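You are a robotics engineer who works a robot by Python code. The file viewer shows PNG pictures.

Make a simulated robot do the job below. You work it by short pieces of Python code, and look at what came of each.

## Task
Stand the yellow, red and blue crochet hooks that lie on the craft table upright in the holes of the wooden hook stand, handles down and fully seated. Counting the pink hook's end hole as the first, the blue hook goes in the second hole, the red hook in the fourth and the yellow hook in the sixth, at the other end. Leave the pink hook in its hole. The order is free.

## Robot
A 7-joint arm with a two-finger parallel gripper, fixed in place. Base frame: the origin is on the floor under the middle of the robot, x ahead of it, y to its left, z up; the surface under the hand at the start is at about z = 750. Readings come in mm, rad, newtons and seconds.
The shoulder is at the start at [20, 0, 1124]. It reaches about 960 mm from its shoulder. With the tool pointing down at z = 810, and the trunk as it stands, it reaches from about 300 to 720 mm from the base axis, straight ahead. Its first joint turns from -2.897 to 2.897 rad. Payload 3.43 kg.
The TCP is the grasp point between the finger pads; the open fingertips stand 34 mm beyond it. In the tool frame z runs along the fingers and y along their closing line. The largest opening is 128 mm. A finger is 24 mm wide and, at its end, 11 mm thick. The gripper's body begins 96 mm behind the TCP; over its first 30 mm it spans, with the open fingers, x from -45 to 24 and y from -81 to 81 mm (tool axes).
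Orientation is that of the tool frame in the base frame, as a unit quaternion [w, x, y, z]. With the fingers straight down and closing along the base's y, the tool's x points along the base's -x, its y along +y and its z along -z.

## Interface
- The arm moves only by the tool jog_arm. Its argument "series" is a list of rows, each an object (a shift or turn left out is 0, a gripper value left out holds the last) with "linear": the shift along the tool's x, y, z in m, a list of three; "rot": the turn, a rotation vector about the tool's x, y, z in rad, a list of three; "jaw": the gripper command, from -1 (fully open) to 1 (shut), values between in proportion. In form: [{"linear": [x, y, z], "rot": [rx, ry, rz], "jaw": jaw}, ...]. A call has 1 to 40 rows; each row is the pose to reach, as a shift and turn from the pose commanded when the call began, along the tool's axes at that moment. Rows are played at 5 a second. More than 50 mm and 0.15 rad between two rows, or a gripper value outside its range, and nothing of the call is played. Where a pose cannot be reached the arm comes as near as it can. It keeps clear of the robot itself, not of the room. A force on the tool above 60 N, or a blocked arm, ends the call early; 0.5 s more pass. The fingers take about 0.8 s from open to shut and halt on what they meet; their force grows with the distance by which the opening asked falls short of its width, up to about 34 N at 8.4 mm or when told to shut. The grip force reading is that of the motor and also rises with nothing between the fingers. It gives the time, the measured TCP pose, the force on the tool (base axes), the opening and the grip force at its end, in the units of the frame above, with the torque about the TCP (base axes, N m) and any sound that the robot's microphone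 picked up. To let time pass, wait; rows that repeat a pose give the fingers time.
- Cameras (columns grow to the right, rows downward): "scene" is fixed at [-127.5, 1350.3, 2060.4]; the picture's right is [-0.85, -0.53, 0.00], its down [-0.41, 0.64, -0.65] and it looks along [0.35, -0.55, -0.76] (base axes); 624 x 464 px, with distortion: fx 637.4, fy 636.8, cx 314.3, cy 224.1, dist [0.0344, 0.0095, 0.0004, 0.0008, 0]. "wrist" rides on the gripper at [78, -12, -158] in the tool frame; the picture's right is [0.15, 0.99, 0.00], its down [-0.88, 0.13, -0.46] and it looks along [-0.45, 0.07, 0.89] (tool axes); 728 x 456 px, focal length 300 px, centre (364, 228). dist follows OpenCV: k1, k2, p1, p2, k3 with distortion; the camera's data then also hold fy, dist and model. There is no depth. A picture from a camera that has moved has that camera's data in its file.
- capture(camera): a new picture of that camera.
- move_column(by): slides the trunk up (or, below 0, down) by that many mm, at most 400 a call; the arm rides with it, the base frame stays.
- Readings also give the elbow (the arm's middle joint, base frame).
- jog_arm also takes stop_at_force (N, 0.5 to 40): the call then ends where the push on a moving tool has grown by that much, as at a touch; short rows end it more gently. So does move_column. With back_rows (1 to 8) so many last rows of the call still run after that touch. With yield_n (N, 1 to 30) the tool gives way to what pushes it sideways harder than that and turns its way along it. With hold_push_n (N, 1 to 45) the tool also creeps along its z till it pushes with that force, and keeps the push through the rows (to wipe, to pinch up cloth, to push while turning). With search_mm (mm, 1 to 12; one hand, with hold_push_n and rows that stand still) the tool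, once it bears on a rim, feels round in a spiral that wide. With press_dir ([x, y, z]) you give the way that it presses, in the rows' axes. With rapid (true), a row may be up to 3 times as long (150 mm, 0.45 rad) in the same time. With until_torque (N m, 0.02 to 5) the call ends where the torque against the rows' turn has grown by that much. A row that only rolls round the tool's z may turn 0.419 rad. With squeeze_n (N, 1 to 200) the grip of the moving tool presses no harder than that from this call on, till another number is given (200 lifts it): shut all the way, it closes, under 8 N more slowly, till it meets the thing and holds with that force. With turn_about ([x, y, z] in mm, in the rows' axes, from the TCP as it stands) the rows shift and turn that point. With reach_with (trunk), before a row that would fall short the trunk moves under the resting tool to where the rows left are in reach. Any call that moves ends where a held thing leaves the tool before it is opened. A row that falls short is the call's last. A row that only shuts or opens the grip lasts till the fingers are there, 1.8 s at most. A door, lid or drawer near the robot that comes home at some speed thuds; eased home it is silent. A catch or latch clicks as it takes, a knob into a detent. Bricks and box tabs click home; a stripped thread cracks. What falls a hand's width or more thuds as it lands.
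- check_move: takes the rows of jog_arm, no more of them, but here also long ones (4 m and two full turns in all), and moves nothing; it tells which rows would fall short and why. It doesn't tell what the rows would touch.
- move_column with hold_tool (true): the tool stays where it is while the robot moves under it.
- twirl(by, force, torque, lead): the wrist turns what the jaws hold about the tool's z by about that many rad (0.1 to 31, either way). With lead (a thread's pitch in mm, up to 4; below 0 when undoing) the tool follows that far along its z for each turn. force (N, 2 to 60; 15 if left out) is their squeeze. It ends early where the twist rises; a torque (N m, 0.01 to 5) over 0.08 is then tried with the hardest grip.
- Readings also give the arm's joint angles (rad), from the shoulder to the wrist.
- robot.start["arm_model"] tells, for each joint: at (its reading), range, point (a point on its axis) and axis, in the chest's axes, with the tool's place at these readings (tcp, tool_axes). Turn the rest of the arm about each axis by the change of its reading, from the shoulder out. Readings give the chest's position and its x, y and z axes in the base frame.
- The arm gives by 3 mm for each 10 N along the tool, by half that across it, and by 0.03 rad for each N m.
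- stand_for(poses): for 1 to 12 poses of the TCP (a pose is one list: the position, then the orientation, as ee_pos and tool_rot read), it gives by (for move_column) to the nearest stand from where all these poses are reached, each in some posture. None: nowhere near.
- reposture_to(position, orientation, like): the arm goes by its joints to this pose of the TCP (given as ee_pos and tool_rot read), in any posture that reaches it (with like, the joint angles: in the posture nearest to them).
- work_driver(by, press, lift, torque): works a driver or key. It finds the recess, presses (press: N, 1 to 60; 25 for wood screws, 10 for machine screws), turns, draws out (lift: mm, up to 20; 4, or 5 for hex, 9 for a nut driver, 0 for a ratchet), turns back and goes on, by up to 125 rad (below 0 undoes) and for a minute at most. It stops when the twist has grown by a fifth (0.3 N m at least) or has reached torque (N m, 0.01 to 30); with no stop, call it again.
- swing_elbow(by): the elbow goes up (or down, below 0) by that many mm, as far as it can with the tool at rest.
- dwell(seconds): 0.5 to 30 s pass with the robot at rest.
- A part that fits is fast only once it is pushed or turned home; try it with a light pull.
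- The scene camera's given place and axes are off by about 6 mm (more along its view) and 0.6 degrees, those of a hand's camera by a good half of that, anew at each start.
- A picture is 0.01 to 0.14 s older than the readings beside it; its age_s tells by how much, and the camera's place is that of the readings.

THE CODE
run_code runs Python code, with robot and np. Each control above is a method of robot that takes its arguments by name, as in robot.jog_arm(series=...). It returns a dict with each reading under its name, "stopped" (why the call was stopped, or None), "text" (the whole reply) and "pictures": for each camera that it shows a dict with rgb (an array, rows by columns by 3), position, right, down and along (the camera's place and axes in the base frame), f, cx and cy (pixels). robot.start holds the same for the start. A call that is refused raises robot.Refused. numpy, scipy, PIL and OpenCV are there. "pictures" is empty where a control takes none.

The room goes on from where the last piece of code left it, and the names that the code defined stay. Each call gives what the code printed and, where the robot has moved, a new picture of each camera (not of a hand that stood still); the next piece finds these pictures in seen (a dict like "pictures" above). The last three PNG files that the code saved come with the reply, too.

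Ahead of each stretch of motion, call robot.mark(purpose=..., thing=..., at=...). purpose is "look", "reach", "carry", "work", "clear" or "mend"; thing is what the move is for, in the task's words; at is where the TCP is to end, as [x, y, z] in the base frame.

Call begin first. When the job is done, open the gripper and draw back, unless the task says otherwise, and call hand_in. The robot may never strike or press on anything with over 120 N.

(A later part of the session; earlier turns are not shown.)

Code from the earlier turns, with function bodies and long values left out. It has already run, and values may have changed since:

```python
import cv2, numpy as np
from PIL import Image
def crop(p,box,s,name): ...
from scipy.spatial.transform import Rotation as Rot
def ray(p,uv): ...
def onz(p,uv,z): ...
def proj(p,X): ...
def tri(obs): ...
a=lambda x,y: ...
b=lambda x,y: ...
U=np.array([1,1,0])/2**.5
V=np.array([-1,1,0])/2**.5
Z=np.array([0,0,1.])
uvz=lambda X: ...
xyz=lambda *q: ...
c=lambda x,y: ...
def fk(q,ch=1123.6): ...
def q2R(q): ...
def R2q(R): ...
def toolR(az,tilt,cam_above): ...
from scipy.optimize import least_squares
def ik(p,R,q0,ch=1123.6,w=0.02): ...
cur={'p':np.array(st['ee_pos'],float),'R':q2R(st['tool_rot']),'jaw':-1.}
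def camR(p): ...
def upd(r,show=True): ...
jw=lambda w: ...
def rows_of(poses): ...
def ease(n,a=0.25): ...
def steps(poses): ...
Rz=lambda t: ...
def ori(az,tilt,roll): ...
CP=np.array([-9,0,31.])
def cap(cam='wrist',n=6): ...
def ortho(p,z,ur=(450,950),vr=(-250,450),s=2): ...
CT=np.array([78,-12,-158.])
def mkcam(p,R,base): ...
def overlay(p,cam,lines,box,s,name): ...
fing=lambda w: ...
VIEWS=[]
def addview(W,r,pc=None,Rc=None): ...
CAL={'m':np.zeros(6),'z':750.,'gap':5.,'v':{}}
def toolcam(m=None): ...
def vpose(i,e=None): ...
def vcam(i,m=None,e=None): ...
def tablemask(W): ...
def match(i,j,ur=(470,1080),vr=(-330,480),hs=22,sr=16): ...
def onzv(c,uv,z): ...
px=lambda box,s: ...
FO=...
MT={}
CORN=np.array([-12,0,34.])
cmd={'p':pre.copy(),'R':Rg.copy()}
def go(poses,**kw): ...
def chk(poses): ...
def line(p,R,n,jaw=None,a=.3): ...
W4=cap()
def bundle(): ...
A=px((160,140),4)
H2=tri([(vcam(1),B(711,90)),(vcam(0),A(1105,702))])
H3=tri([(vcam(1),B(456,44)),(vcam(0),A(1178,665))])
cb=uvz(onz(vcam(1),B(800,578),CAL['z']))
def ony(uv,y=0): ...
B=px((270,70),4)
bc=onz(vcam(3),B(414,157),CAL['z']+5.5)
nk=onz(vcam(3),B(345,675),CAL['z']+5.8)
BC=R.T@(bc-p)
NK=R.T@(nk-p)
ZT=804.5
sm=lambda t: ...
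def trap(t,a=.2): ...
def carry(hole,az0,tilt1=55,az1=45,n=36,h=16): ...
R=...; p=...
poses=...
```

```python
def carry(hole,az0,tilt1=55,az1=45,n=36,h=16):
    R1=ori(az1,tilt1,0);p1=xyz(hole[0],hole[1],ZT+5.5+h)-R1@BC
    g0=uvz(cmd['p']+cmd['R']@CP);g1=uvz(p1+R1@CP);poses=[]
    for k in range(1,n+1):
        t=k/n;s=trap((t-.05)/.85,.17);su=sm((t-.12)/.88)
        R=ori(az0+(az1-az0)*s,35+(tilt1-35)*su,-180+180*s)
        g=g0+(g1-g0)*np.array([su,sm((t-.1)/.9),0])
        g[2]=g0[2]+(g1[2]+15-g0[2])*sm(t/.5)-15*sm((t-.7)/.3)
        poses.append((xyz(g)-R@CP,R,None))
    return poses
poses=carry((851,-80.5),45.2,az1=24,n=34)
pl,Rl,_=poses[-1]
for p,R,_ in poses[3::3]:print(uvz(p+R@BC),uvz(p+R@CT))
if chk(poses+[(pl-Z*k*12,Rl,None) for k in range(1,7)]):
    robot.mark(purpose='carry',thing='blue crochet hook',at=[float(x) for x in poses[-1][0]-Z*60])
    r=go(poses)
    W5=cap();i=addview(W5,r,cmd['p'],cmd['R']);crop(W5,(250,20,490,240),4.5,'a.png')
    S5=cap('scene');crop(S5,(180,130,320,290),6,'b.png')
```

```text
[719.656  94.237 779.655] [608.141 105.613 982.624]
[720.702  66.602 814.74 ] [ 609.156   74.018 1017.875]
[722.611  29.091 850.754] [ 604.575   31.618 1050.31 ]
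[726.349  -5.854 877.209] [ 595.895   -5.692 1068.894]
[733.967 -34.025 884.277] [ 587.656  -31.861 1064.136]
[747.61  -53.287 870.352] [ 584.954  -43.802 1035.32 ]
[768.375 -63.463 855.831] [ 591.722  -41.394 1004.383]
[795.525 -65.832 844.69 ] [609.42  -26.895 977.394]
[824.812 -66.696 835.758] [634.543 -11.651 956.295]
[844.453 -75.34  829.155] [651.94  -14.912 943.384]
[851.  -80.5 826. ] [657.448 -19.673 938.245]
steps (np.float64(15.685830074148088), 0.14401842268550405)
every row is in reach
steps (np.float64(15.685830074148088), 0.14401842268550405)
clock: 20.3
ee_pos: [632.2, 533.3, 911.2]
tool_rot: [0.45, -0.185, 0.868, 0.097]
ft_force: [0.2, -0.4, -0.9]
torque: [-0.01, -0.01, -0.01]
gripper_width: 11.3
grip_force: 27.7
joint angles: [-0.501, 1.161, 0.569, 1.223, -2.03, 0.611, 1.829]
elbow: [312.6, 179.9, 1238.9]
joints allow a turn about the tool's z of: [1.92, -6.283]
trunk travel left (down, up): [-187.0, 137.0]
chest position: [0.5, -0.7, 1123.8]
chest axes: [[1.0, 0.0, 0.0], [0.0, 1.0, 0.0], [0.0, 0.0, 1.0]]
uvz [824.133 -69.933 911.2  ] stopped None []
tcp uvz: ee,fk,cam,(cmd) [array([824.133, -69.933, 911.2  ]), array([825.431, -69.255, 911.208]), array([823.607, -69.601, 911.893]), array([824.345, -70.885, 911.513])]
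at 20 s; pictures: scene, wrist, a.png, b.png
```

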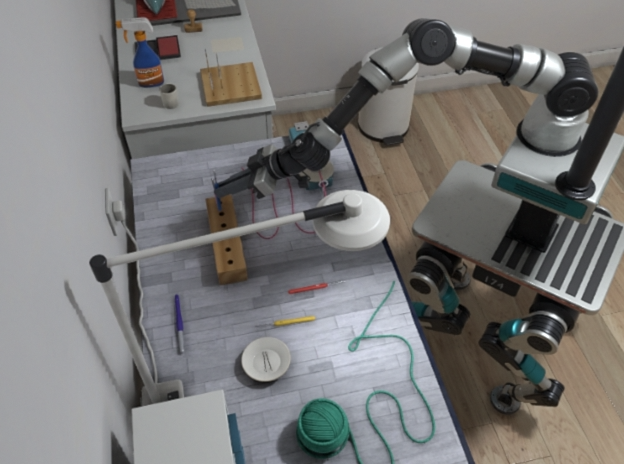

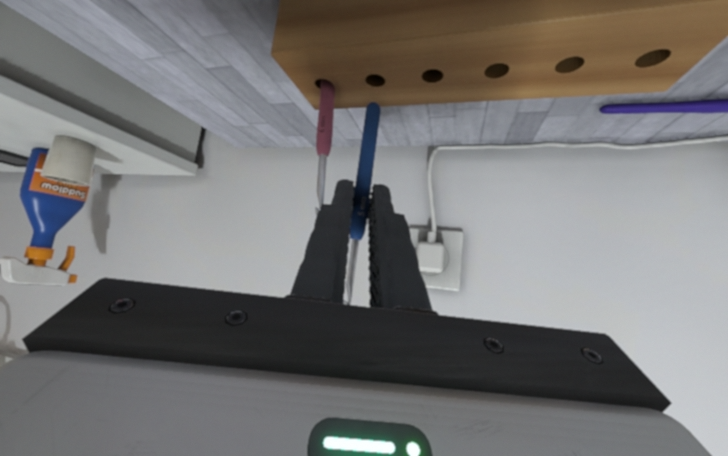

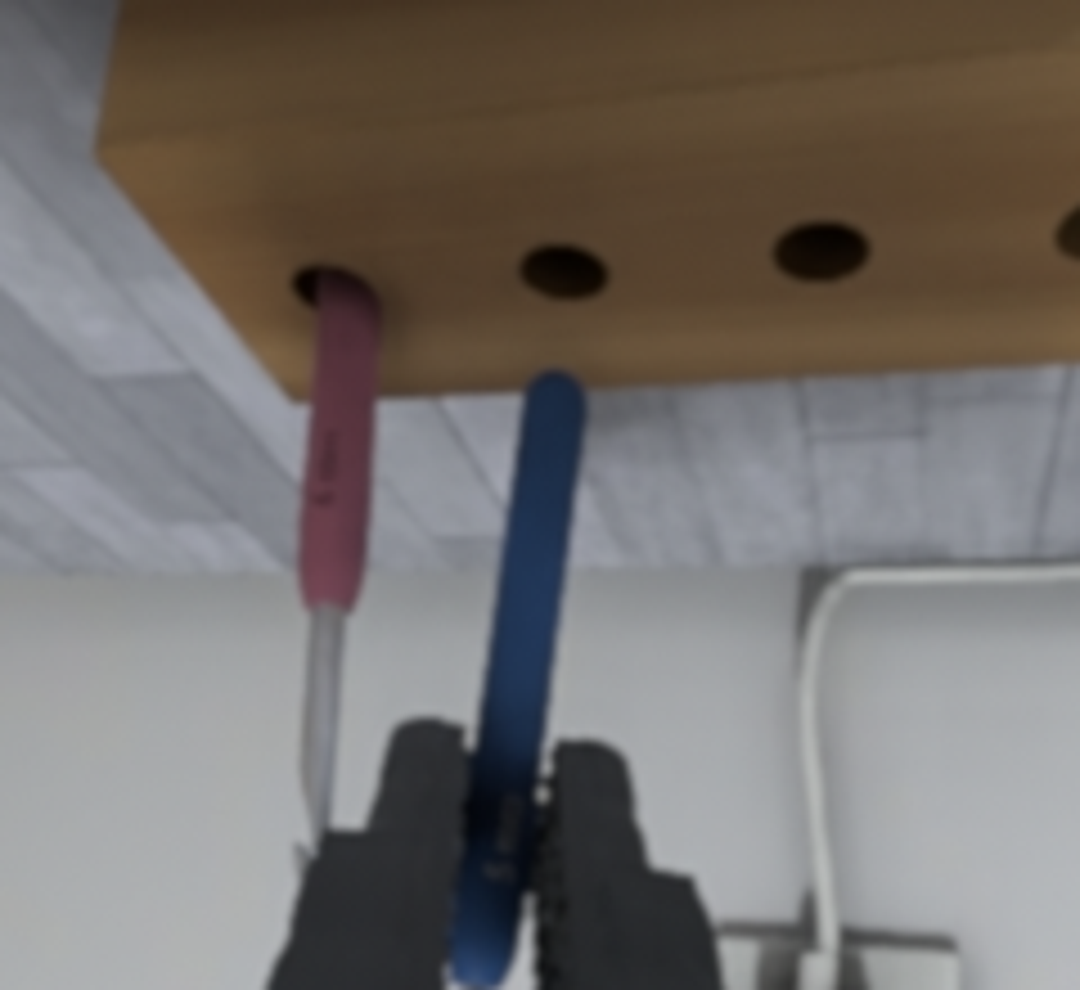

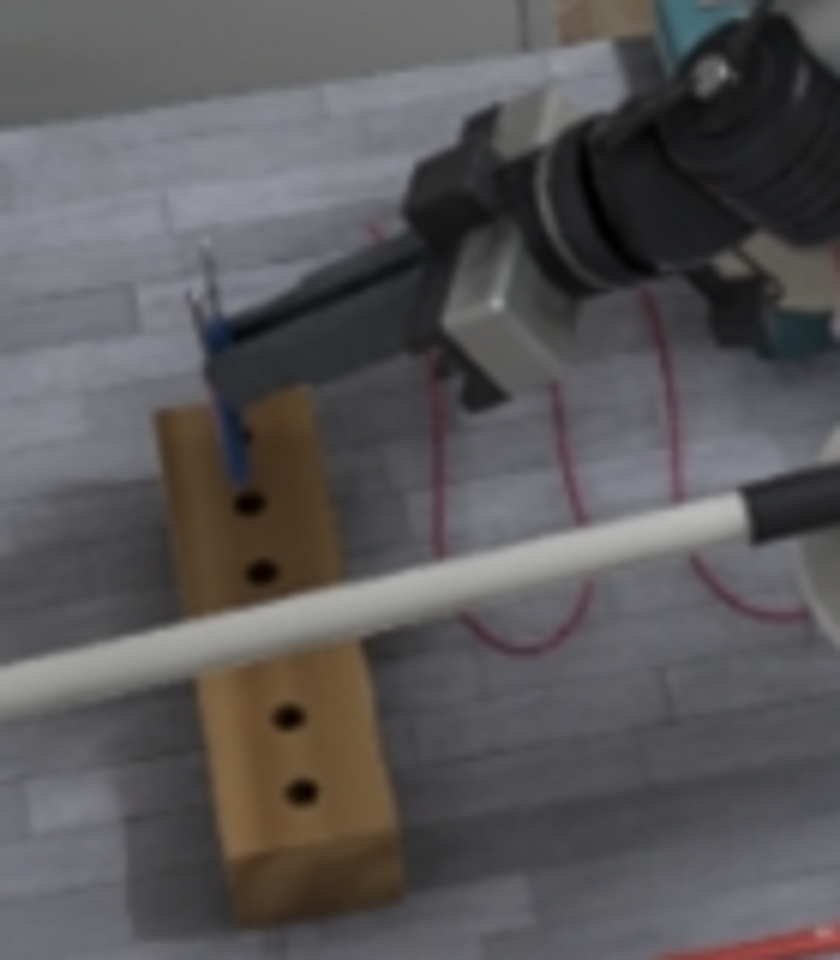

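```python
from scipy import ndimage as ndi
def holec(W,uv,rad=22):
    x0,y0=max(int(uv[0])-rad,0),max(int(uv[1])-rad,0)
    g=W['rgb'][y0:int(uv[1])+rad+1,x0:int(uv[0])+rad+1,0].astype(np.float32)
    g=cv2.resize(g,None,fx=6,fy=6,interpolation=cv2.INTER_CUBIC)
    cx,cy=int((uv[0]-x0+.5)*6),int((uv[1]-y0+.5)*6)
    th=(g[cy,cx]+np.median(g))/2
    for _ in range(2):
        L,n=ndi.label(g<th);m=L==L[cy,cx]
        ring=ndi.binary_dilation(m,iterations=20)&~ndi.binary_dilation(m,iterations=12)
        th=.42*np.median(g[m])+.58*np.median(g[ring])
    yy,xx=np.nonzero(m);return np.array([x0+(xx.mean()+.5)/6-.5,y0+(yy.mean()+.5)/6-.5])
ST=np.array([851,0,804.5,0,40.])
def hole(k,S=None):
    S=ST if S is None else S;return xyz(S[0]-np.sin(S[3])*S[4]*(k-4),S[1]+np.cos(S[3])*S[4]*(k-4),S[2])
HO=[(i,k,holec(VIEWS[i]['W'],proj(vcam(i),hole(k)),rad)) for i,ks,rad in[(0,(3,4),9),(1,(2,3),14),(4,(2,3,4,5,6),24)] for k in ks]
for i,k,uv in HO:print(i,k,uv,uv-proj(vcam(i),hole(k)))
def bundle():
    global ST
    n=len(VIEWS)
    def f(x):
        m=x[:6];z=x[6];gap=x[7];S=x[9:14];E=x[14:].reshape(n,6)
        res=[m[:3]/3,m[3:]/.006,[(z-750.3)/.8,(gap-5)/3,x[8]/1.5],(E[:,:3]/.6).ravel(),(E[:,3:]/.0015).ravel()]
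        t=toolcam(m)
        for P,uv in FO: res.append((proj(t,np.array(P)+[0,np.sign(P[1])*gap/2,x[8]])-uv)/.8)
        C=[vcam(i,m,E[i]) for i in range(n)]
        for i,k,uv in HO: res.append((proj(C[i],hole(k,S))-uv)/.25)
        for (i,j),M in MT.items():
            if len(M): res.append(((proj(C[i],onzv(C[j],M[:,2:],z))-M[:,:2])/.4).ravel())
        return np.concatenate(res)
    x0=np.r_[CAL['m'],CAL['z'],CAL['gap'],0,ST,np.concatenate([CAL['v'].get(i,np.zeros(6)) for i in range(n)])]
    s=least_squares(f,x0,loss='soft_l1',x_scale='jac');x=s.x;ST=x[9:14]
    CAL.update(m=x[:6],z=x[6],gap=x[7],v={i:x[14+6*i:20+6*i] for i in range(n)})
    sd=np.sqrt(np.diag(np.linalg.inv(s.jac.T@s.jac)))
    print('mount',x[:3],x[3:6]*1000,'z,gap,tip',x[6:9],'stand',ST,'sd',sd[:3],sd[3:6]*1000,sd[6:14],'med',np.median(abs(s.fun)));print(x[-6:]*[1,1,1,1e3,1e3,1e3])
bundle()
for i,k,uv in HO:print(i,k,uv-proj(vcam(i),hole(k)))
B=px((270,70),4);p,R=vpose(3)
bc=onz(vcam(3),B(414,157),CAL['z']+5.5);nk=onz(vcam(3),B(345,675),CAL['z']+5.8);BC=R.T@(bc-p);NK=R.T@(nk-p)
B5=px((250,20),4.5);print(B(414,157),B5(555,401),BC,NK)
p,R=vpose(4);bw=p+R@BC;print('butt',uvz(bw),'neck',uvz(p+R@NK),'hole',uvz(hole(2)))
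sh={k:holec(S5,px((180,130),6)(*q),7) for k,q in{2:(249,503),3:(262,572),5:(289,717),6:(302,792)}.items()}
off=np.mean([sh[k]-proj(S5,hole(k)) for k in(2,3)],0);print([sh[k]-proj(S5,hole(k)) for k in sh])
SC=dict(S5,cx=S5['cx']+off[0],cy=S5['cy']+off[1])
circ=lambda c,r:[c+r*(np.cos(t)*U+np.sin(t)*V) for t in np.linspace(0,2*np.pi,24)]
ax=(NK-BC)/np.linalg.norm(NK-BC)
overlay(S5,SC,[circ(bw,5.3),circ(hole(2),7),circ(p+R@NK,5),circ(p+R@(NK+45*ax),2)],(195,162,245,232),14,'a.png')
```

```text
0 3 [454.012 305.839] [0.336 0.178]
0 4 [473.498 295.606] [0.217 0.124]
1 2 [588.123  14.892] [ 0.505 -0.545]
1 3 [545.565   6.82 ] [ 0.346 -0.729]
4 2 [374.822  79.944] [-0.622 -1.39 ]
4 3 [432.01   75.396] [-0.039 -1.62 ]
4 4 [496.186  70.26 ] [ 0.58  -1.908]
4 5 [569.366  64.297] [ 1.885 -2.388]
4 6 [652.484  57.655] [ 3.064 -2.78 ]
mount [-3.432  4.093  3.431] [ 3.249 -3.438  6.654] z,gap,tip [750.288   2.953   0.71 ] stand [850.448   0.139 804.637   0.001  40.131] sd [0.395 0.288 0.774] [1.288 1.208 2.106] [0.666 0.587 1.06  1.494 0.476 1.306 0.004 0.359] med 0.08928454152680843
[ 0.195  0.247  0.272  0.327 -0.015 -0.197]
0 3 [0.148 0.001]
0 4 [-0.062  0.046]
1 2 [-0.065  0.109]
1 3 [ 0.081 -0.128]
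4 2 [-0.   -0.03]
4 3 [0.01  0.016]
4 4 [-0.134  0.048]
4 5 [ 0.151 -0.058]
4 6 [-0.034 -0.007]
[373.   108.75] [372.833 108.611] [53.497  0.71  72.745] [-22.523  -0.197  19.357]
butt [851.516 -79.233 826.316] neck [851.118 -80.331 919.206] hole [850.55  -80.123 804.637]
[array([-4.235, -4.161]), array([-3.481, -1.359]), array([-3.361, -1.146]), array([-3.398, -1.161])]
at 20 s; pictures: a.png
```

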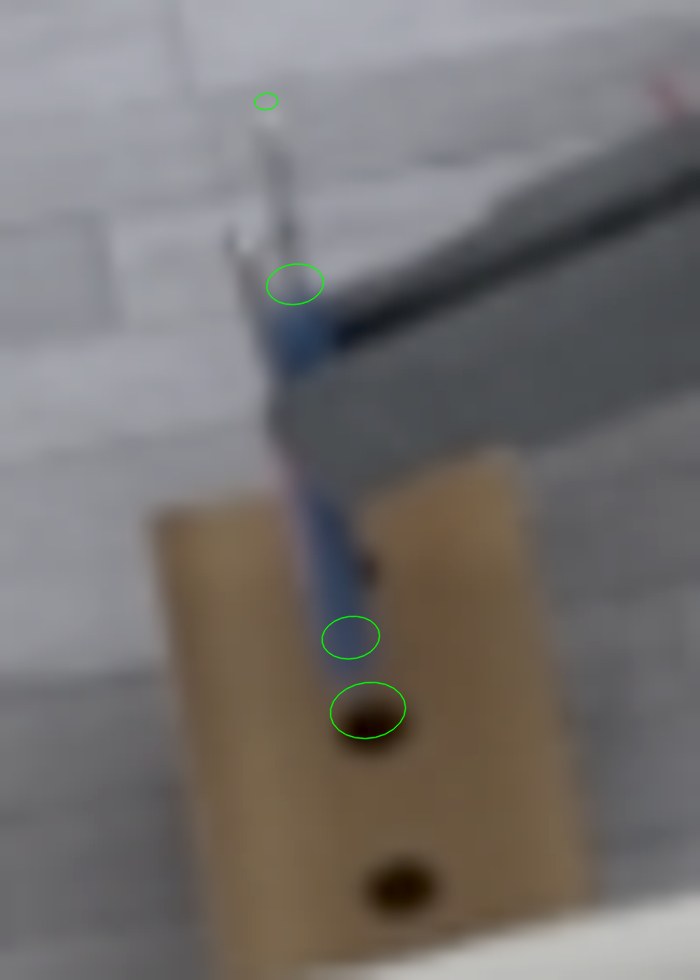

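```python
SC=dict(S5,cx=S5['cx']-3.47,cy=S5['cy']-1.3)
o,dd=ray(vcam(4),B5(327,608));pn=uvz(o+dd*(851.5-o@U)/(dd@U));print('pink neck',pn,'its butt z about',pn[2]-98.5)
p0=cmd['p'].copy();R0_=cmd['R'].copy();corr=xyz(-1.4,-.8,0)
zs=[3,7.5,12,16,19,21.5,24,27,31,35.5,40,44.5,48,51,53.5,55.5,57.5,59.5,61.5,63.5,65.5,67.5]
robot.mark(purpose='carry',thing='blue crochet hook',at=[float(x) for x in p0+corr-Z*58])
r=go([(p0+corr*min(1,z/10)-Z*z,R0_,None) for z in zs],stop_at_force=3.0)
W6=cap();i=addview(W6,r,None,R0_);p,R=vpose(i);print('butt',uvz(p+R@BC),'neck',uvz(p+R@NK))
crop(W6,(250,60,490,280),4.5,'a.png')
```

```text
pink neck [ 851.5   -113.663  860.411] its butt z about 761.9114624044813
steps (np.float64(4.55812461435621), 0.0)
clock: 25.0
ee_pos: [632.9, 531.9, 850.3]
tool_rot: [0.451, -0.184, 0.868, 0.097]
ft_force: [-0.2, -0.2, 1.0]
torque: [0.02, -0.02, 0.03]
gripper_width: 11.3
grip_force: 28.3
joint angles: [-0.518, 1.274, 0.543, 1.176, -2.162, 0.609, 1.948]
elbow: [317.5, 192.3, 1197.7]
joints allow a turn about the tool's z of: [1.92, -6.283]
trunk travel left (down, up): [-188.0, 137.0]
chest position: [0.5, -0.7, 1123.7]
chest axes: [[1.0, 0.0, 0.0], [0.0, 1.0, 0.0], [0.0, 0.0, 1.0]]
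stopped in row 21: the force on the tool changed by as much as was asked; the commanded pose now lies on the row's line, as far along as the tool got
uvz [823.638 -71.418 850.3  ] stopped stopped in row 21: the force on the tool changed by as much as was asked; the commanded pose now lies on the row's line, as far along as the tool got []
tcp uvz: ee,fk,cam,(cmd) [array([823.638, -71.418, 850.3  ]), array([824.033, -70.562, 850.934]), array([822.397, -70.382, 851.653])]
butt [850.021 -80.036 765.67 ] neck [849.662 -81.132 858.561]
at 25 s; pictures: scene, wrist, a.png
```

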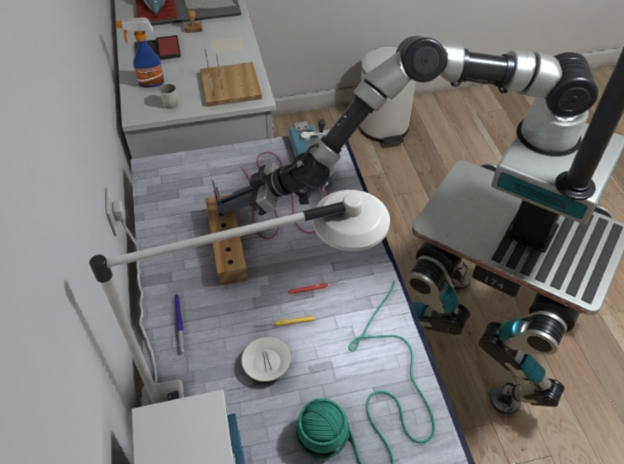

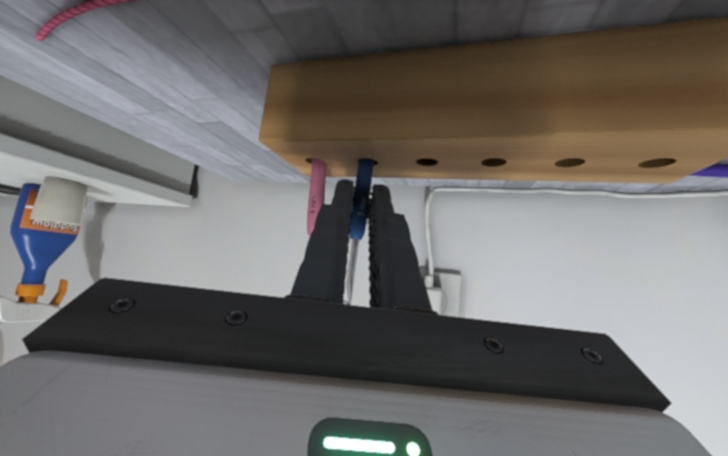

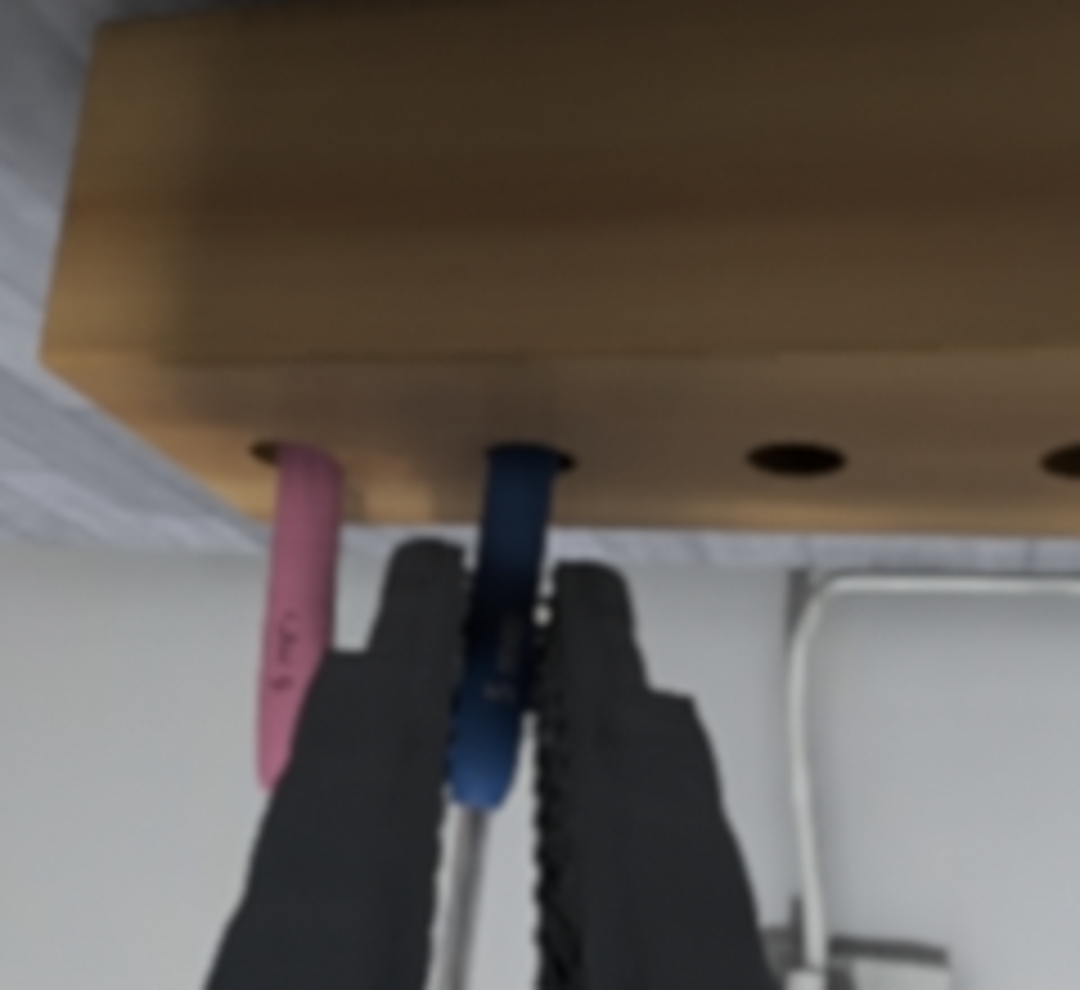

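```python
for k in(3,4,5,6):
    uv=holec(W6,proj(vcam(5),hole(k)),20);print(k,uv-proj(vcam(5),hole(k)))
def colmask(rgb,col):
    g=rgb.astype(float);R_,G,B_=g[...,0],g[...,1],g[...,2]
    return {'red':(R_-G)/(R_+G+1),'yellow':(G-B_)/(G+B_+1),'blue':(B_-R_)/(B_+R_+1)-.08}[col]
def findhook(cam,col,ur,vr,name=None):
    s=5;o=ortho(cam,CAL['z']+5.7,ur,vr,s);f=colmask(o,col);th=.4*np.percentile(f[f>.12],70)
    L,n=ndi.label(f>th);m=L==1+np.argmax(ndi.sum(f>th,L,range(1,n+1)));yy,xx=np.nonzero(m)
    P=np.c_[ur[1]-yy/s,vr[1]-xx/s];c0=P.mean(0);e=np.linalg.svd(P-c0,full_matrices=False)[2][0];e*=np.sign(e[0]);t=(P-c0)@e
    if name:Image.fromarray(o).save(name)
    print(col,'ends',c0+e*t.min(),c0+e*t.max(),'az',45+np.degrees(np.arctan2(e[1],e[0])),'w',m.sum()/s/s/np.ptp(t));return c0+e*t.min(),c0+e*t.max(),e
findhook(vcam(3),'blue',(600,750),(75,125));findhook(dict(vcam(3),rgb=W4['rgb']),'blue',(600,750),(75,125))
RH=findhook(dict(vcam(3),rgb=W4['rgb']),'red',(600,750),(140,190));findhook(vcam(0),'red',(600,750),(140,190))
for k in(0,1,2):YH=findhook(vcam(k),'yellow',(650,790),(225,275))
cmd['p']=p0+corr-Z*60.3;cmd['R']=R0_.copy()
back=cmd['p']-cmd['R'][:,2]*50
robot.mark(purpose='clear',thing='blue crochet hook',at=[float(x) for x in back])
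r=go([(cmd['p'],cmd['R'],jw(19))]+line(back,cmd['R'],5,jw(19)))
W7=cap();i=addview(W7,r,cmd['p'],cmd['R']);crop(W7,(250,60,490,320),4,'a.png')
```

```text
3 [ 0.879 -0.046]
4 [ 1.042 -0.098]
5 [1.739 0.04 ]
6 [1.919 0.036]
blue ends [626.419  99.687] [724.803  99.202] az 44.71733243429216 w 10.912233795174034
blue ends [626.214  99.786] [724.805  99.405] az 44.77840463603885 w 10.295407995625448
red ends [625.992 163.774] [724.802 164.024] az 45.14510000655861 w 11.191138790103304
red ends [626.399 164.195] [724.4   164.234] az 45.022927562578026 w 11.297830918048174
yellow ends [676.796 249.326] [774.804 244.286] az 42.0558873492767 w 10.349943656188687
yellow ends [676.753 249.118] [775.558 243.81 ] az 41.92440351170977 w 11.236270883235955
yellow ends [676.577 248.965] [775.759 243.635] az 41.92374673546486 w 12.000558481793218
steps (np.float64(14.285714285714219), 0.0)
clock: 26.9
ee_pos: [595.6, 515.1, 880.1]
tool_rot: [0.451, -0.184, 0.868, 0.097]
ft_force: [-0.1, 0.0, -0.5]
torque: [-0.02, 0.02, 0.02]
gripper_width: 19.5
grip_force: 0.0
joint angles: [-0.48, 1.143, 0.572, 1.41, -2.224, 0.689, 2.065]
elbow: [312.7, 175.0, 1244.9]
joints allow a turn about the tool's z of: [1.745, -6.283]
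trunk travel left (down, up): [-188.0, 137.0]
chest position: [0.4, -0.7, 1123.7]
chest axes: [[1.0, 0.0, 0.0001], [0.0, 1.0, 0.0], [-0.0001, 0.0, 1.0]]
uvz [785.384 -56.922 880.1  ] stopped None []
tcp uvz: ee,fk,cam,(cmd) [array([785.384, -56.922, 880.1  ]), array([785.079, -54.89 , 879.373]), array([784.152, -55.263, 880.27 ]), array([784.708, -57.007, 879.892])]
at 27 s; pictures: scene, wrist, a.png
```

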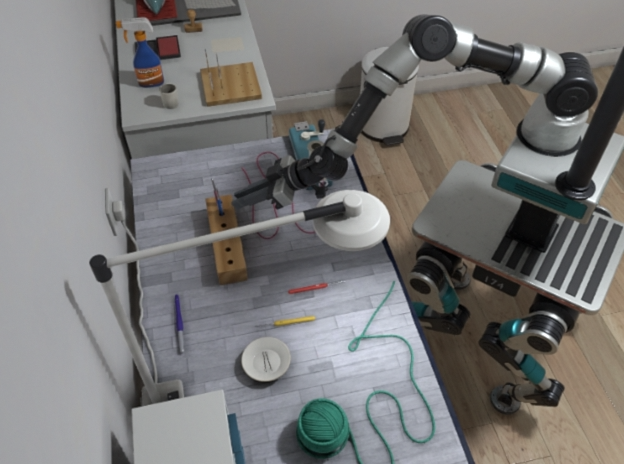

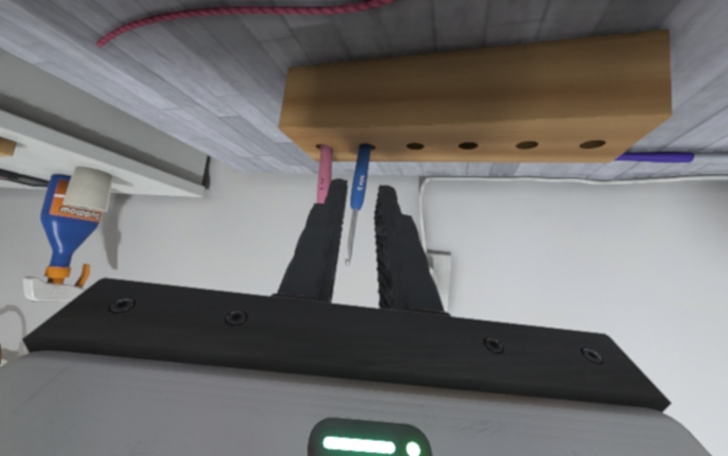

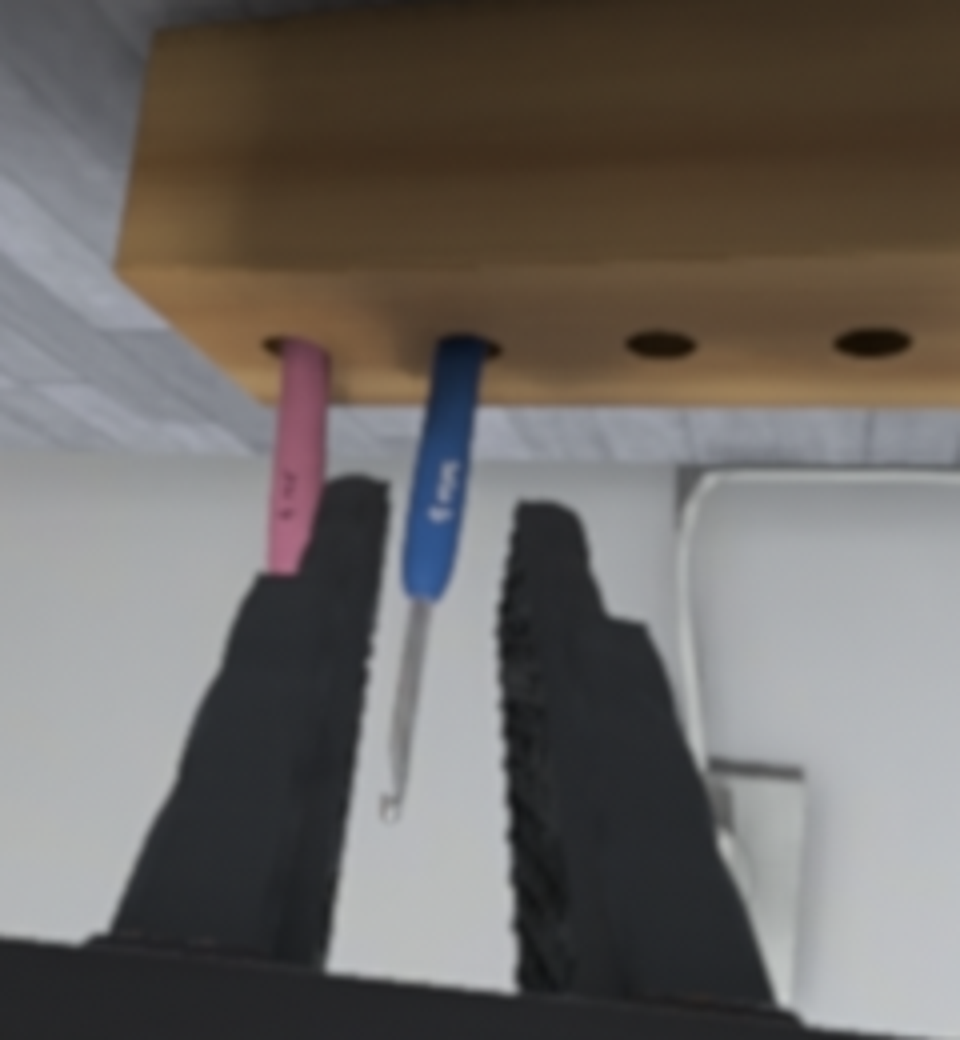

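```python
def reach(o0,o1,corner1,w0,w1,n=34,pt=CORN):
    R1=ori(*o1);g0=uvz(cmd['p']+cmd['R']@pt);g1=np.array(corner1,float);poses=[]
    for k in range(1,n+1):
        t=k/n;s=trap(t/.87,.17);su=sm(t/.8)
        R=ori(o0[0]+(o1[0]-o0[0])*s,o0[1]+(o1[1]-o0[1])*su,o0[2]+(o1[2]-o0[2])*s)
        g=g0+(g1-g0)*np.array([su,su,sm((t-.5)/.5)])
        poses.append((xyz(g)-R@pt,R,jw(w1 if t>.2 else w0)))
    return poses
poses=reach((24,55,0),(45.1,35,-180),(644,163.8,755),19,40)
for p,R,_ in poses[3::3]:print(uvz(p+R@CORN),uvz(p+R@CT))
if chk(poses):
    robot.mark(purpose='reach',thing='red crochet hook',at=[float(x) for x in poses[-1][0]-Z*4])
    r=go(poses)
    W8=cap();i=addview(W8,r,cmd['p'],cmd['R'])
    for k in(1,2,3):MT[k,i]=match(k,i);print(len(MT[k,i]))
    for j in(5,6):
        for k in(3,4,5,6):HO.append((j,k,holec(VIEWS[j]['W'],proj(vcam(j),hole(k)),22)))
    bundle();p,R=vpose(i);print('corner',uvz(p+R@CORN),'az',np.degrees(np.arctan2(R[1,1],R[0,1]))+90,'y axis',R[:,1])
    findhook(vcam(i),'red',(600,750),(140,190))
    for j in(3,4,5,6):print(j,uvz(vpose(j)[0]),uvz(vpose(j)[0]+vpose(j)[1]@CORN),uvz(vpose(j)[0]+vpose(j)[1]@BC))
```

```text
[807.003 -55.805 870.221] [603.31  -14.937 914.341]
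[788.637 -31.06  870.221] [586.37  -30.348 934.994]
[764.137   1.946 870.221] [577.192 -32.669 964.885]
[736.292  39.46  870.221] [577.213 -19.15  998.152]
[707.89   77.724 870.221] [ 584.733    9.875 1029.395]
[681.718 112.984 865.812] [ 595.724   51.681 1050.08 ]
[660.564 141.484 846.182] [ 605.226  100.704 1047.137]
[647.215 159.469 817.688] [ 609.098  148.429 1026.334]
[644.    163.8   787.927] [607.89  173.007 997.018]
[644.    163.8   764.498] [607.576 175.736 973.397]
[644.  163.8 755. ] [607.576 175.736 963.899]
steps (np.float64(14.485248842334185), 0.14081643318178863)
would fall short: row 26, 27, 28, 29, 30, 31, 32, 33, 34 (row 26: joint 2, 7 at its end (1 is at the shoulder); short by 3.0 mm and 1.396 rad; another posture of the arm reaches the last pose; with reach_with the robot looks for a place from which the rows are in reach)
at 27 s; pictures: scene, wrist
```

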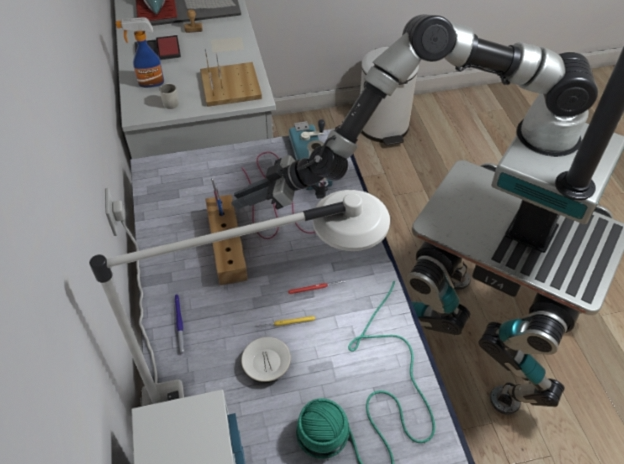

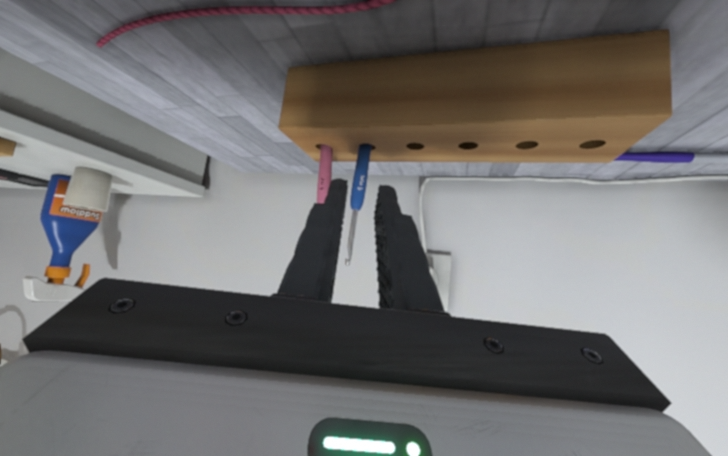

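```python
def rows_of(poses):
    out=[];last=np.zeros(3)
    for p,R,j in poses:
        rv=Rot.from_matrix(cur['R'].T@R).as_rotvec();a_=np.linalg.norm(rv)
        if a_>1e-6:
            alt=rv*(a_-2*np.pi)/a_
            if np.linalg.norm(alt-last)<np.linalg.norm(rv-last):rv=alt
        last=rv
        row={'linear':[float(x) for x in cur['R'].T@(p-cur['p'])/1000],'rot':[float(x) for x in rv]}
        if j is not None: row['jaw']=float(np.clip(j,-1,1))
        out.append(row)
    return out
if chk(poses):
    robot.mark(purpose='reach',thing='red crochet hook',at=[float(x) for x in poses[-1][0]-Z*4])
    r=go(poses)
    W8=cap();i=addview(W8,r,cmd['p'],cmd['R'])
    for k in(1,2,3):MT[k,i]=match(k,i);print(len(MT[k,i]))
    for j in(5,6):
        for k in(3,4,5,6):HO.append((j,k,holec(VIEWS[j]['W'],proj(vcam(j),hole(k)),22)))
    bundle();p,R=vpose(i);print('corner',uvz(p+R@CORN),'az',np.degrees(np.arctan2(R[1,1],R[0,1]))+90,'y axis',R[:,1])
    findhook(vcam(i),'red',(600,750),(140,190))
    for j in(3,4,5,6):print(j,uvz(vpose(j)[0]),uvz(vpose(j)[0]+vpose(j)[1]@CORN),uvz(vpose(j)[0]+vpose(j)[1]@BC))
```

```text
steps (np.float64(14.485248842334185), 0.14081643318178863)
every row is in reach
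steps (np.float64(14.485248842334185), 0.14081643318178863)
clock: 34.0
ee_pos: [331.7, 564.9, 788.9]
tool_rot: [-0.116, 0.881, 0.367, 0.276]
ft_force: [0.3, 0.0, 0.1]
torque: [0.0, 0.02, -0.02]
gripper_width: 40.2
grip_force: 0.1
joint angles: [-1.108, 0.988, 0.045, 1.691, -2.049, 0.255, -0.815]
elbow: [159.0, 288.4, 1294.3]
joints allow a turn about the tool's z of: [4.887, -3.142]
trunk travel left (down, up): [-188.0, 137.0]
chest position: [0.5, -0.7, 1124.0]
chest axes: [[1.0, 0.0, 0.0], [0.0, 1.0, -0.0001], [0.0, 0.0001, 1.0]]
uvz [633.992 164.897 788.9  ] stopped None []
tcp uvz: ee,fk,cam,(cmd) [array([633.992, 164.897, 788.9  ]), array([634.663, 164.643, 788.973]), array([634.215, 163.985, 790.642]), array([634.328, 163.783, 789.734])]
75
63
57
mount [-3.516  4.094  3.557] [ 3.311 -3.398  6.332] z,gap,tip [750.326   2.875   0.676] stand [850.344   0.397 804.871   0.001  40.129] sd [0.358 0.271 0.732] [1.072 1.02  1.627] [0.625 0.571 1.036 1.188 0.338 0.884 0.003 0.274] med 0.0905514933889151
[-0.042 -0.311 -0.414 -0.387  0.032 -0.135]
corner [643.529 164.015 754.824] az 45.20129767783257 y axis [ 0.71  -0.705  0.   ]
red ends [626.42  164.928] [724.799 164.261] az 44.611489868403694 w 11.00817120366825
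3 [634.377 100.034 784.984] [643.987 100.069 750.232] [719.874  99.52  755.927]
4 [824.155 -69.567 912.096] [856.583 -81.962 902.36 ] [851.35  -78.93  826.498]
5 [823.192 -70.935 851.335] [855.617 -83.337 841.597] [850.364 -80.348 765.735]
6 [784.516 -55.876 879.829] [816.952 -68.282 870.136] [811.771 -65.378 794.266]
at 34 s; pictures: scene, wrist
```

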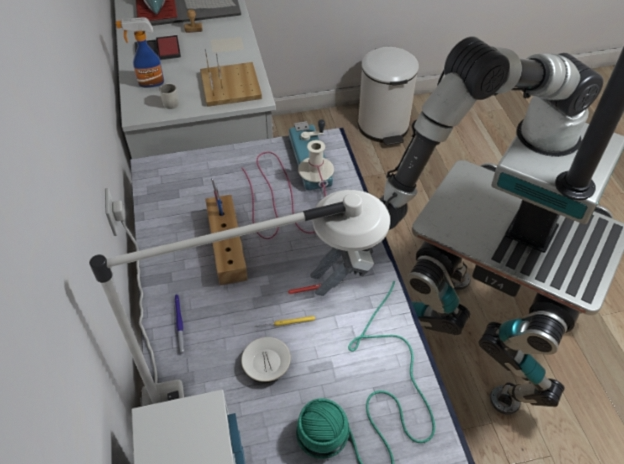

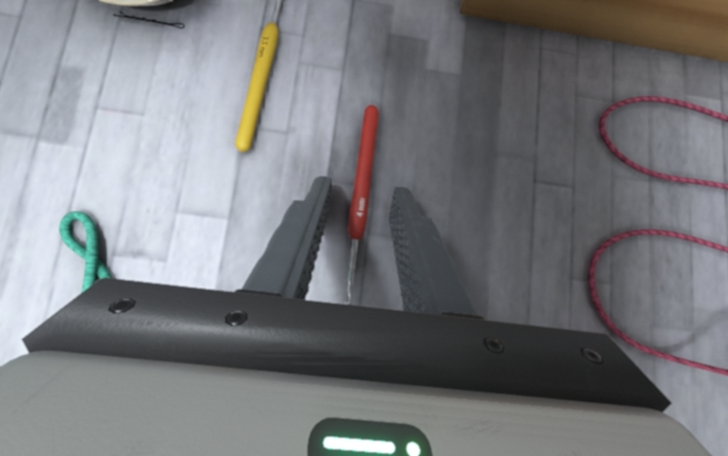

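```python
pg=cmd['p']+xyz(.3,.4,-4.0);Rb=cmd['R'].copy()
r=go([(pg+Z*1.5,Rb,jw(32)),(pg,Rb,jw(24)),(pg,Rb,1.)],squeeze_n=28)
W9=cap();i=addview(W9,r,cmd['p'],cmd['R']);crop(W9,(270,70,470,330),4,'a.png')
for k in(3,7):MT[k,i]=match(k,i)
bundle();p,R=vpose(i);print('corner',uvz(p+R@CORN))
e0,e1,e=findhook(vcam(i),'red',(668,750),(140,190))
BCb=BC.copy();BC=R.T@(xyz(*(e1-e*5.0),CAL['z']+5.5)-p);print(BCb,BC)
for az in(36,32,28):
    h=uvz(hole(4));poses=carry(h,45.1,az1=az,n=34,h=12);pl,Rl,_=poses[-1]
    print(az);chk(poses+[(pl-Z*k*11,Rl,None) for k in range(1,7)])
```

```text
steps (np.float64(2.5495097567963994), 0.0)
clock: 35.5
ee_pos: [331.9, 564.2, 785.6]
tool_rot: [-0.115, 0.881, 0.367, 0.276]
ft_force: [-0.1, 0.9, 0.8]
torque: [0.02, 0.03, 0.0]
gripper_width: 11.1
grip_force: 27.5
joint angles: [-1.101, 0.997, 0.054, 1.688, -2.061, 0.262, -0.806]
elbow: [163.1, 285.3, 1288.5]
joints allow a turn about the tool's z of: [4.887, -3.142]
trunk travel left (down, up): [-188.0, 137.0]
chest position: [0.5, -0.7, 1124.0]
chest axes: [[1.0, 0.0, 0.0], [0.0, 1.0, 0.0], [0.0, 0.0, 1.0]]
uvz [633.638 164.261 785.6  ] stopped None []
tcp uvz: ee,fk,cam,(cmd) [array([633.638, 164.261, 785.6  ]), array([634.242, 164.55 , 784.958]), array([632.57 , 164.002, 785.821]), array([634.628, 164.183, 785.734])]
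mount [-3.505  4.134  3.578] [ 3.511 -3.3    6.359] z,gap,tip [750.381   2.904   0.761] stand [850.191   0.393 804.893   0.     40.099] sd [0.347 0.264 0.721] [1.041 0.963 1.589] [0.621 0.567 1.047 1.175 0.332 0.881 0.003 0.269] med 0.09508145524868894
[ 0.48   0.29  -0.19   0.647 -0.383  0.933]
corner [643.385 164.036 750.729]
red ends [668.179 164.285] [724.803 164.491] az 45.2091398534364 w 11.019269326666727
[53.497  0.71  72.745] [53.692 -0.245 73.382]
36
steps (np.float64(15.267039530098934), 0.1369963780831229)
every row is in reach
32
steps (np.float64(15.2381919473865), 0.13925685630707973)
every row is in reach
28
steps (np.float64(15.209687703173726), 0.1415821539111165)
every row is in reach
at 36 s; pictures: scene, wrist, a.png
```

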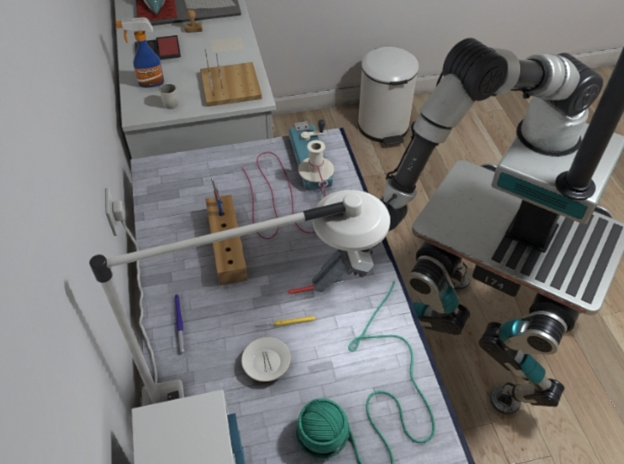

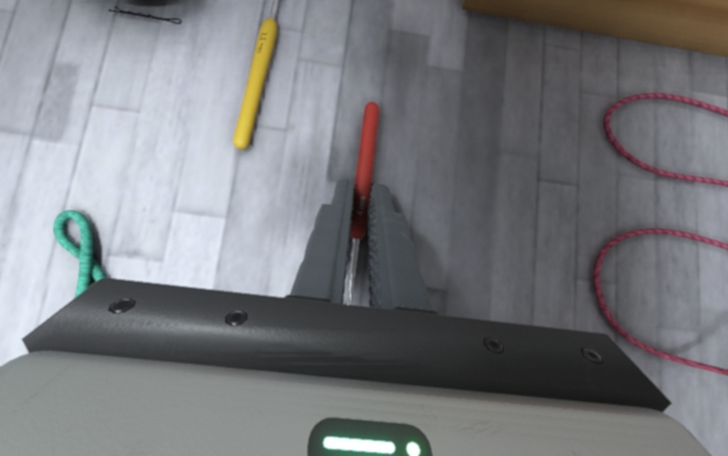

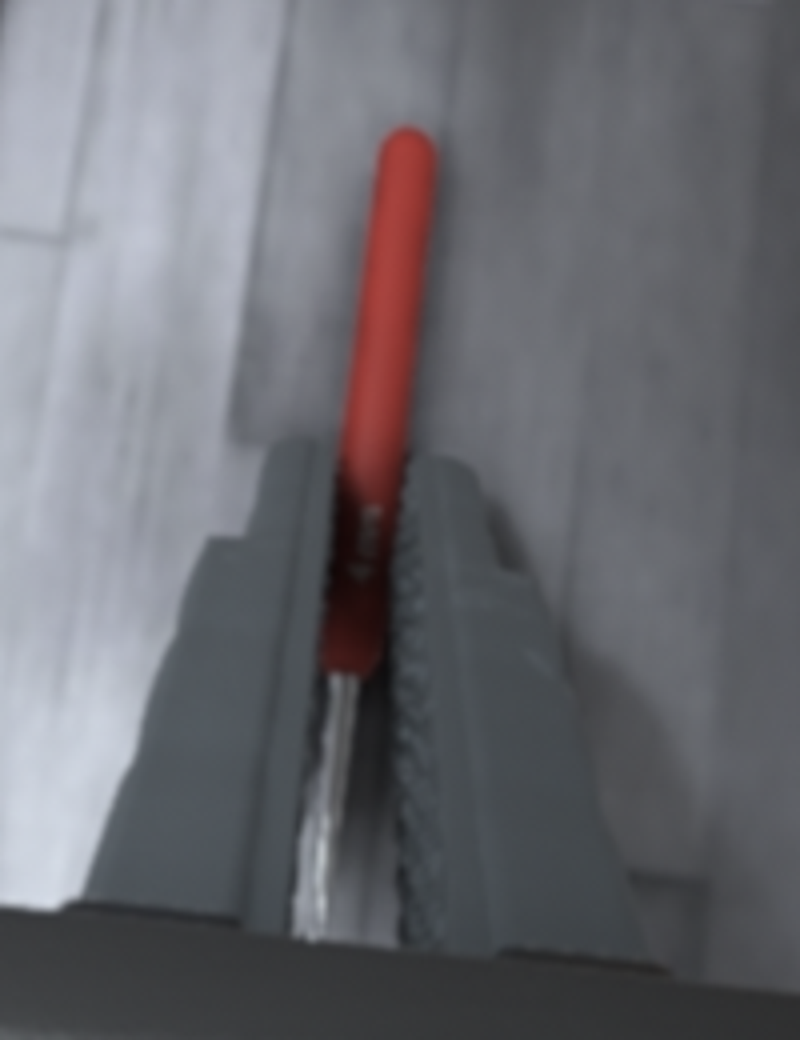

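```python
ZT=ST[2]
poses=carry(uvz(hole(4))+[-.5,-.5,0],45.1,az1=32,n=33,h=12)
print([np.round(uvz(p+R@BC)) for p,R,_ in poses[17::3]])
robot.mark(purpose='carry',thing='red crochet hook',at=[float(x) for x in poses[-1][0]-Z*56])
r=go(poses)
W10=cap();i=addview(W10,r,cmd['p'],cmd['R'])
for k in(3,4,5,6):HO.append((i,k,holec(W10,proj(vcam(i),hole(k)),22)));print(k,HO[-1][2]-proj(vcam(i),hole(k)))
bundle();p,R=vpose(i);bw=p+R@BC;print('butt',uvz(bw),'neck',uvz(p+R@NK),'hole',uvz(hole(4)))
cm=vcam(i);sph=[bw+5.3*(np.cos(t)*cm['right']+np.sin(t)*Z) for t in np.linspace(0,2*np.pi,24)]
overlay(W10,cm,[sph,circ(hole(4),7),circ(np.r_[bw[:2],ZT],5.5)],(300,50,450,200),6,'a.png')
S10=cap('scene');overlay(S10,SC,[circ(bw,5.3),circ(hole(5),7),circ(hole(6),7),circ(p+R@NK,5),circ(p+R@(NK+45*ax),2)],(195,180,255,270),11,'b.png')
```

```text
[array([751.,  22., 869.]), array([770.,  11., 854.]), array([795.,  10., 842.]), array([823.,  12., 833.]), array([843.,   5., 826.]), array([850.,  -0., 822.])]
steps (np.float64(15.72343855521366), 0.1434781293976151)
clock: 42.5
ee_pos: [575.3, 585.1, 907.7]
tool_rot: [0.443, -0.246, 0.853, 0.127]
ft_force: [0.4, -0.3, 0.1]
torque: [0.0, 0.0, -0.01]
gripper_width: 11.1
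grip_force: 27.7
joint angles: [-0.766, 1.073, 0.22, 1.272, -2.009, 0.403, 2.058]
elbow: [253.5, 235.4, 1265.0]
joints allow a turn about the tool's z of: [2.094, -6.283]
trunk travel left (down, up): [-188.0, 137.0]
chest position: [0.5, -0.7, 1123.9]
chest axes: [[1.0, 0.0, 0.0], [0.0, 1.0, 0.0], [0.0, 0.0, 1.0]]
uvz [820.527   6.93  907.7  ] stopped None []
tcp uvz: ee,fk,cam,(cmd) [array([820.527,   6.93 , 907.7  ]), array([821.407,   8.048, 908.608]), array([820.094,   7.668, 910.175]), array([821.182,   6.725, 908.465])]
3 [0.027 0.269]
4 [-0.142  0.301]
5 [-0.12   0.298]
6 [-0.375  0.249]
mount [-3.494  4.141  3.55 ] [ 3.526 -3.286  6.4  ] z,gap,tip [750.399   2.919   0.765] stand [850.155   0.376 804.95    0.     40.076] sd [0.336 0.259 0.697] [0.986 0.96  1.456] [0.613 0.558 1.04  1.105 0.305 0.85  0.003 0.241] med 0.09476098296197222
[-0.188 -0.111 -0.015 -0.042  0.151  0.008]
butt [848.749   0.714 823.164] neck [848.293   0.854 916.583] hole [850.155   0.376 804.95 ]
at 42 s; pictures: scene, wrist, a.png, b.png
```

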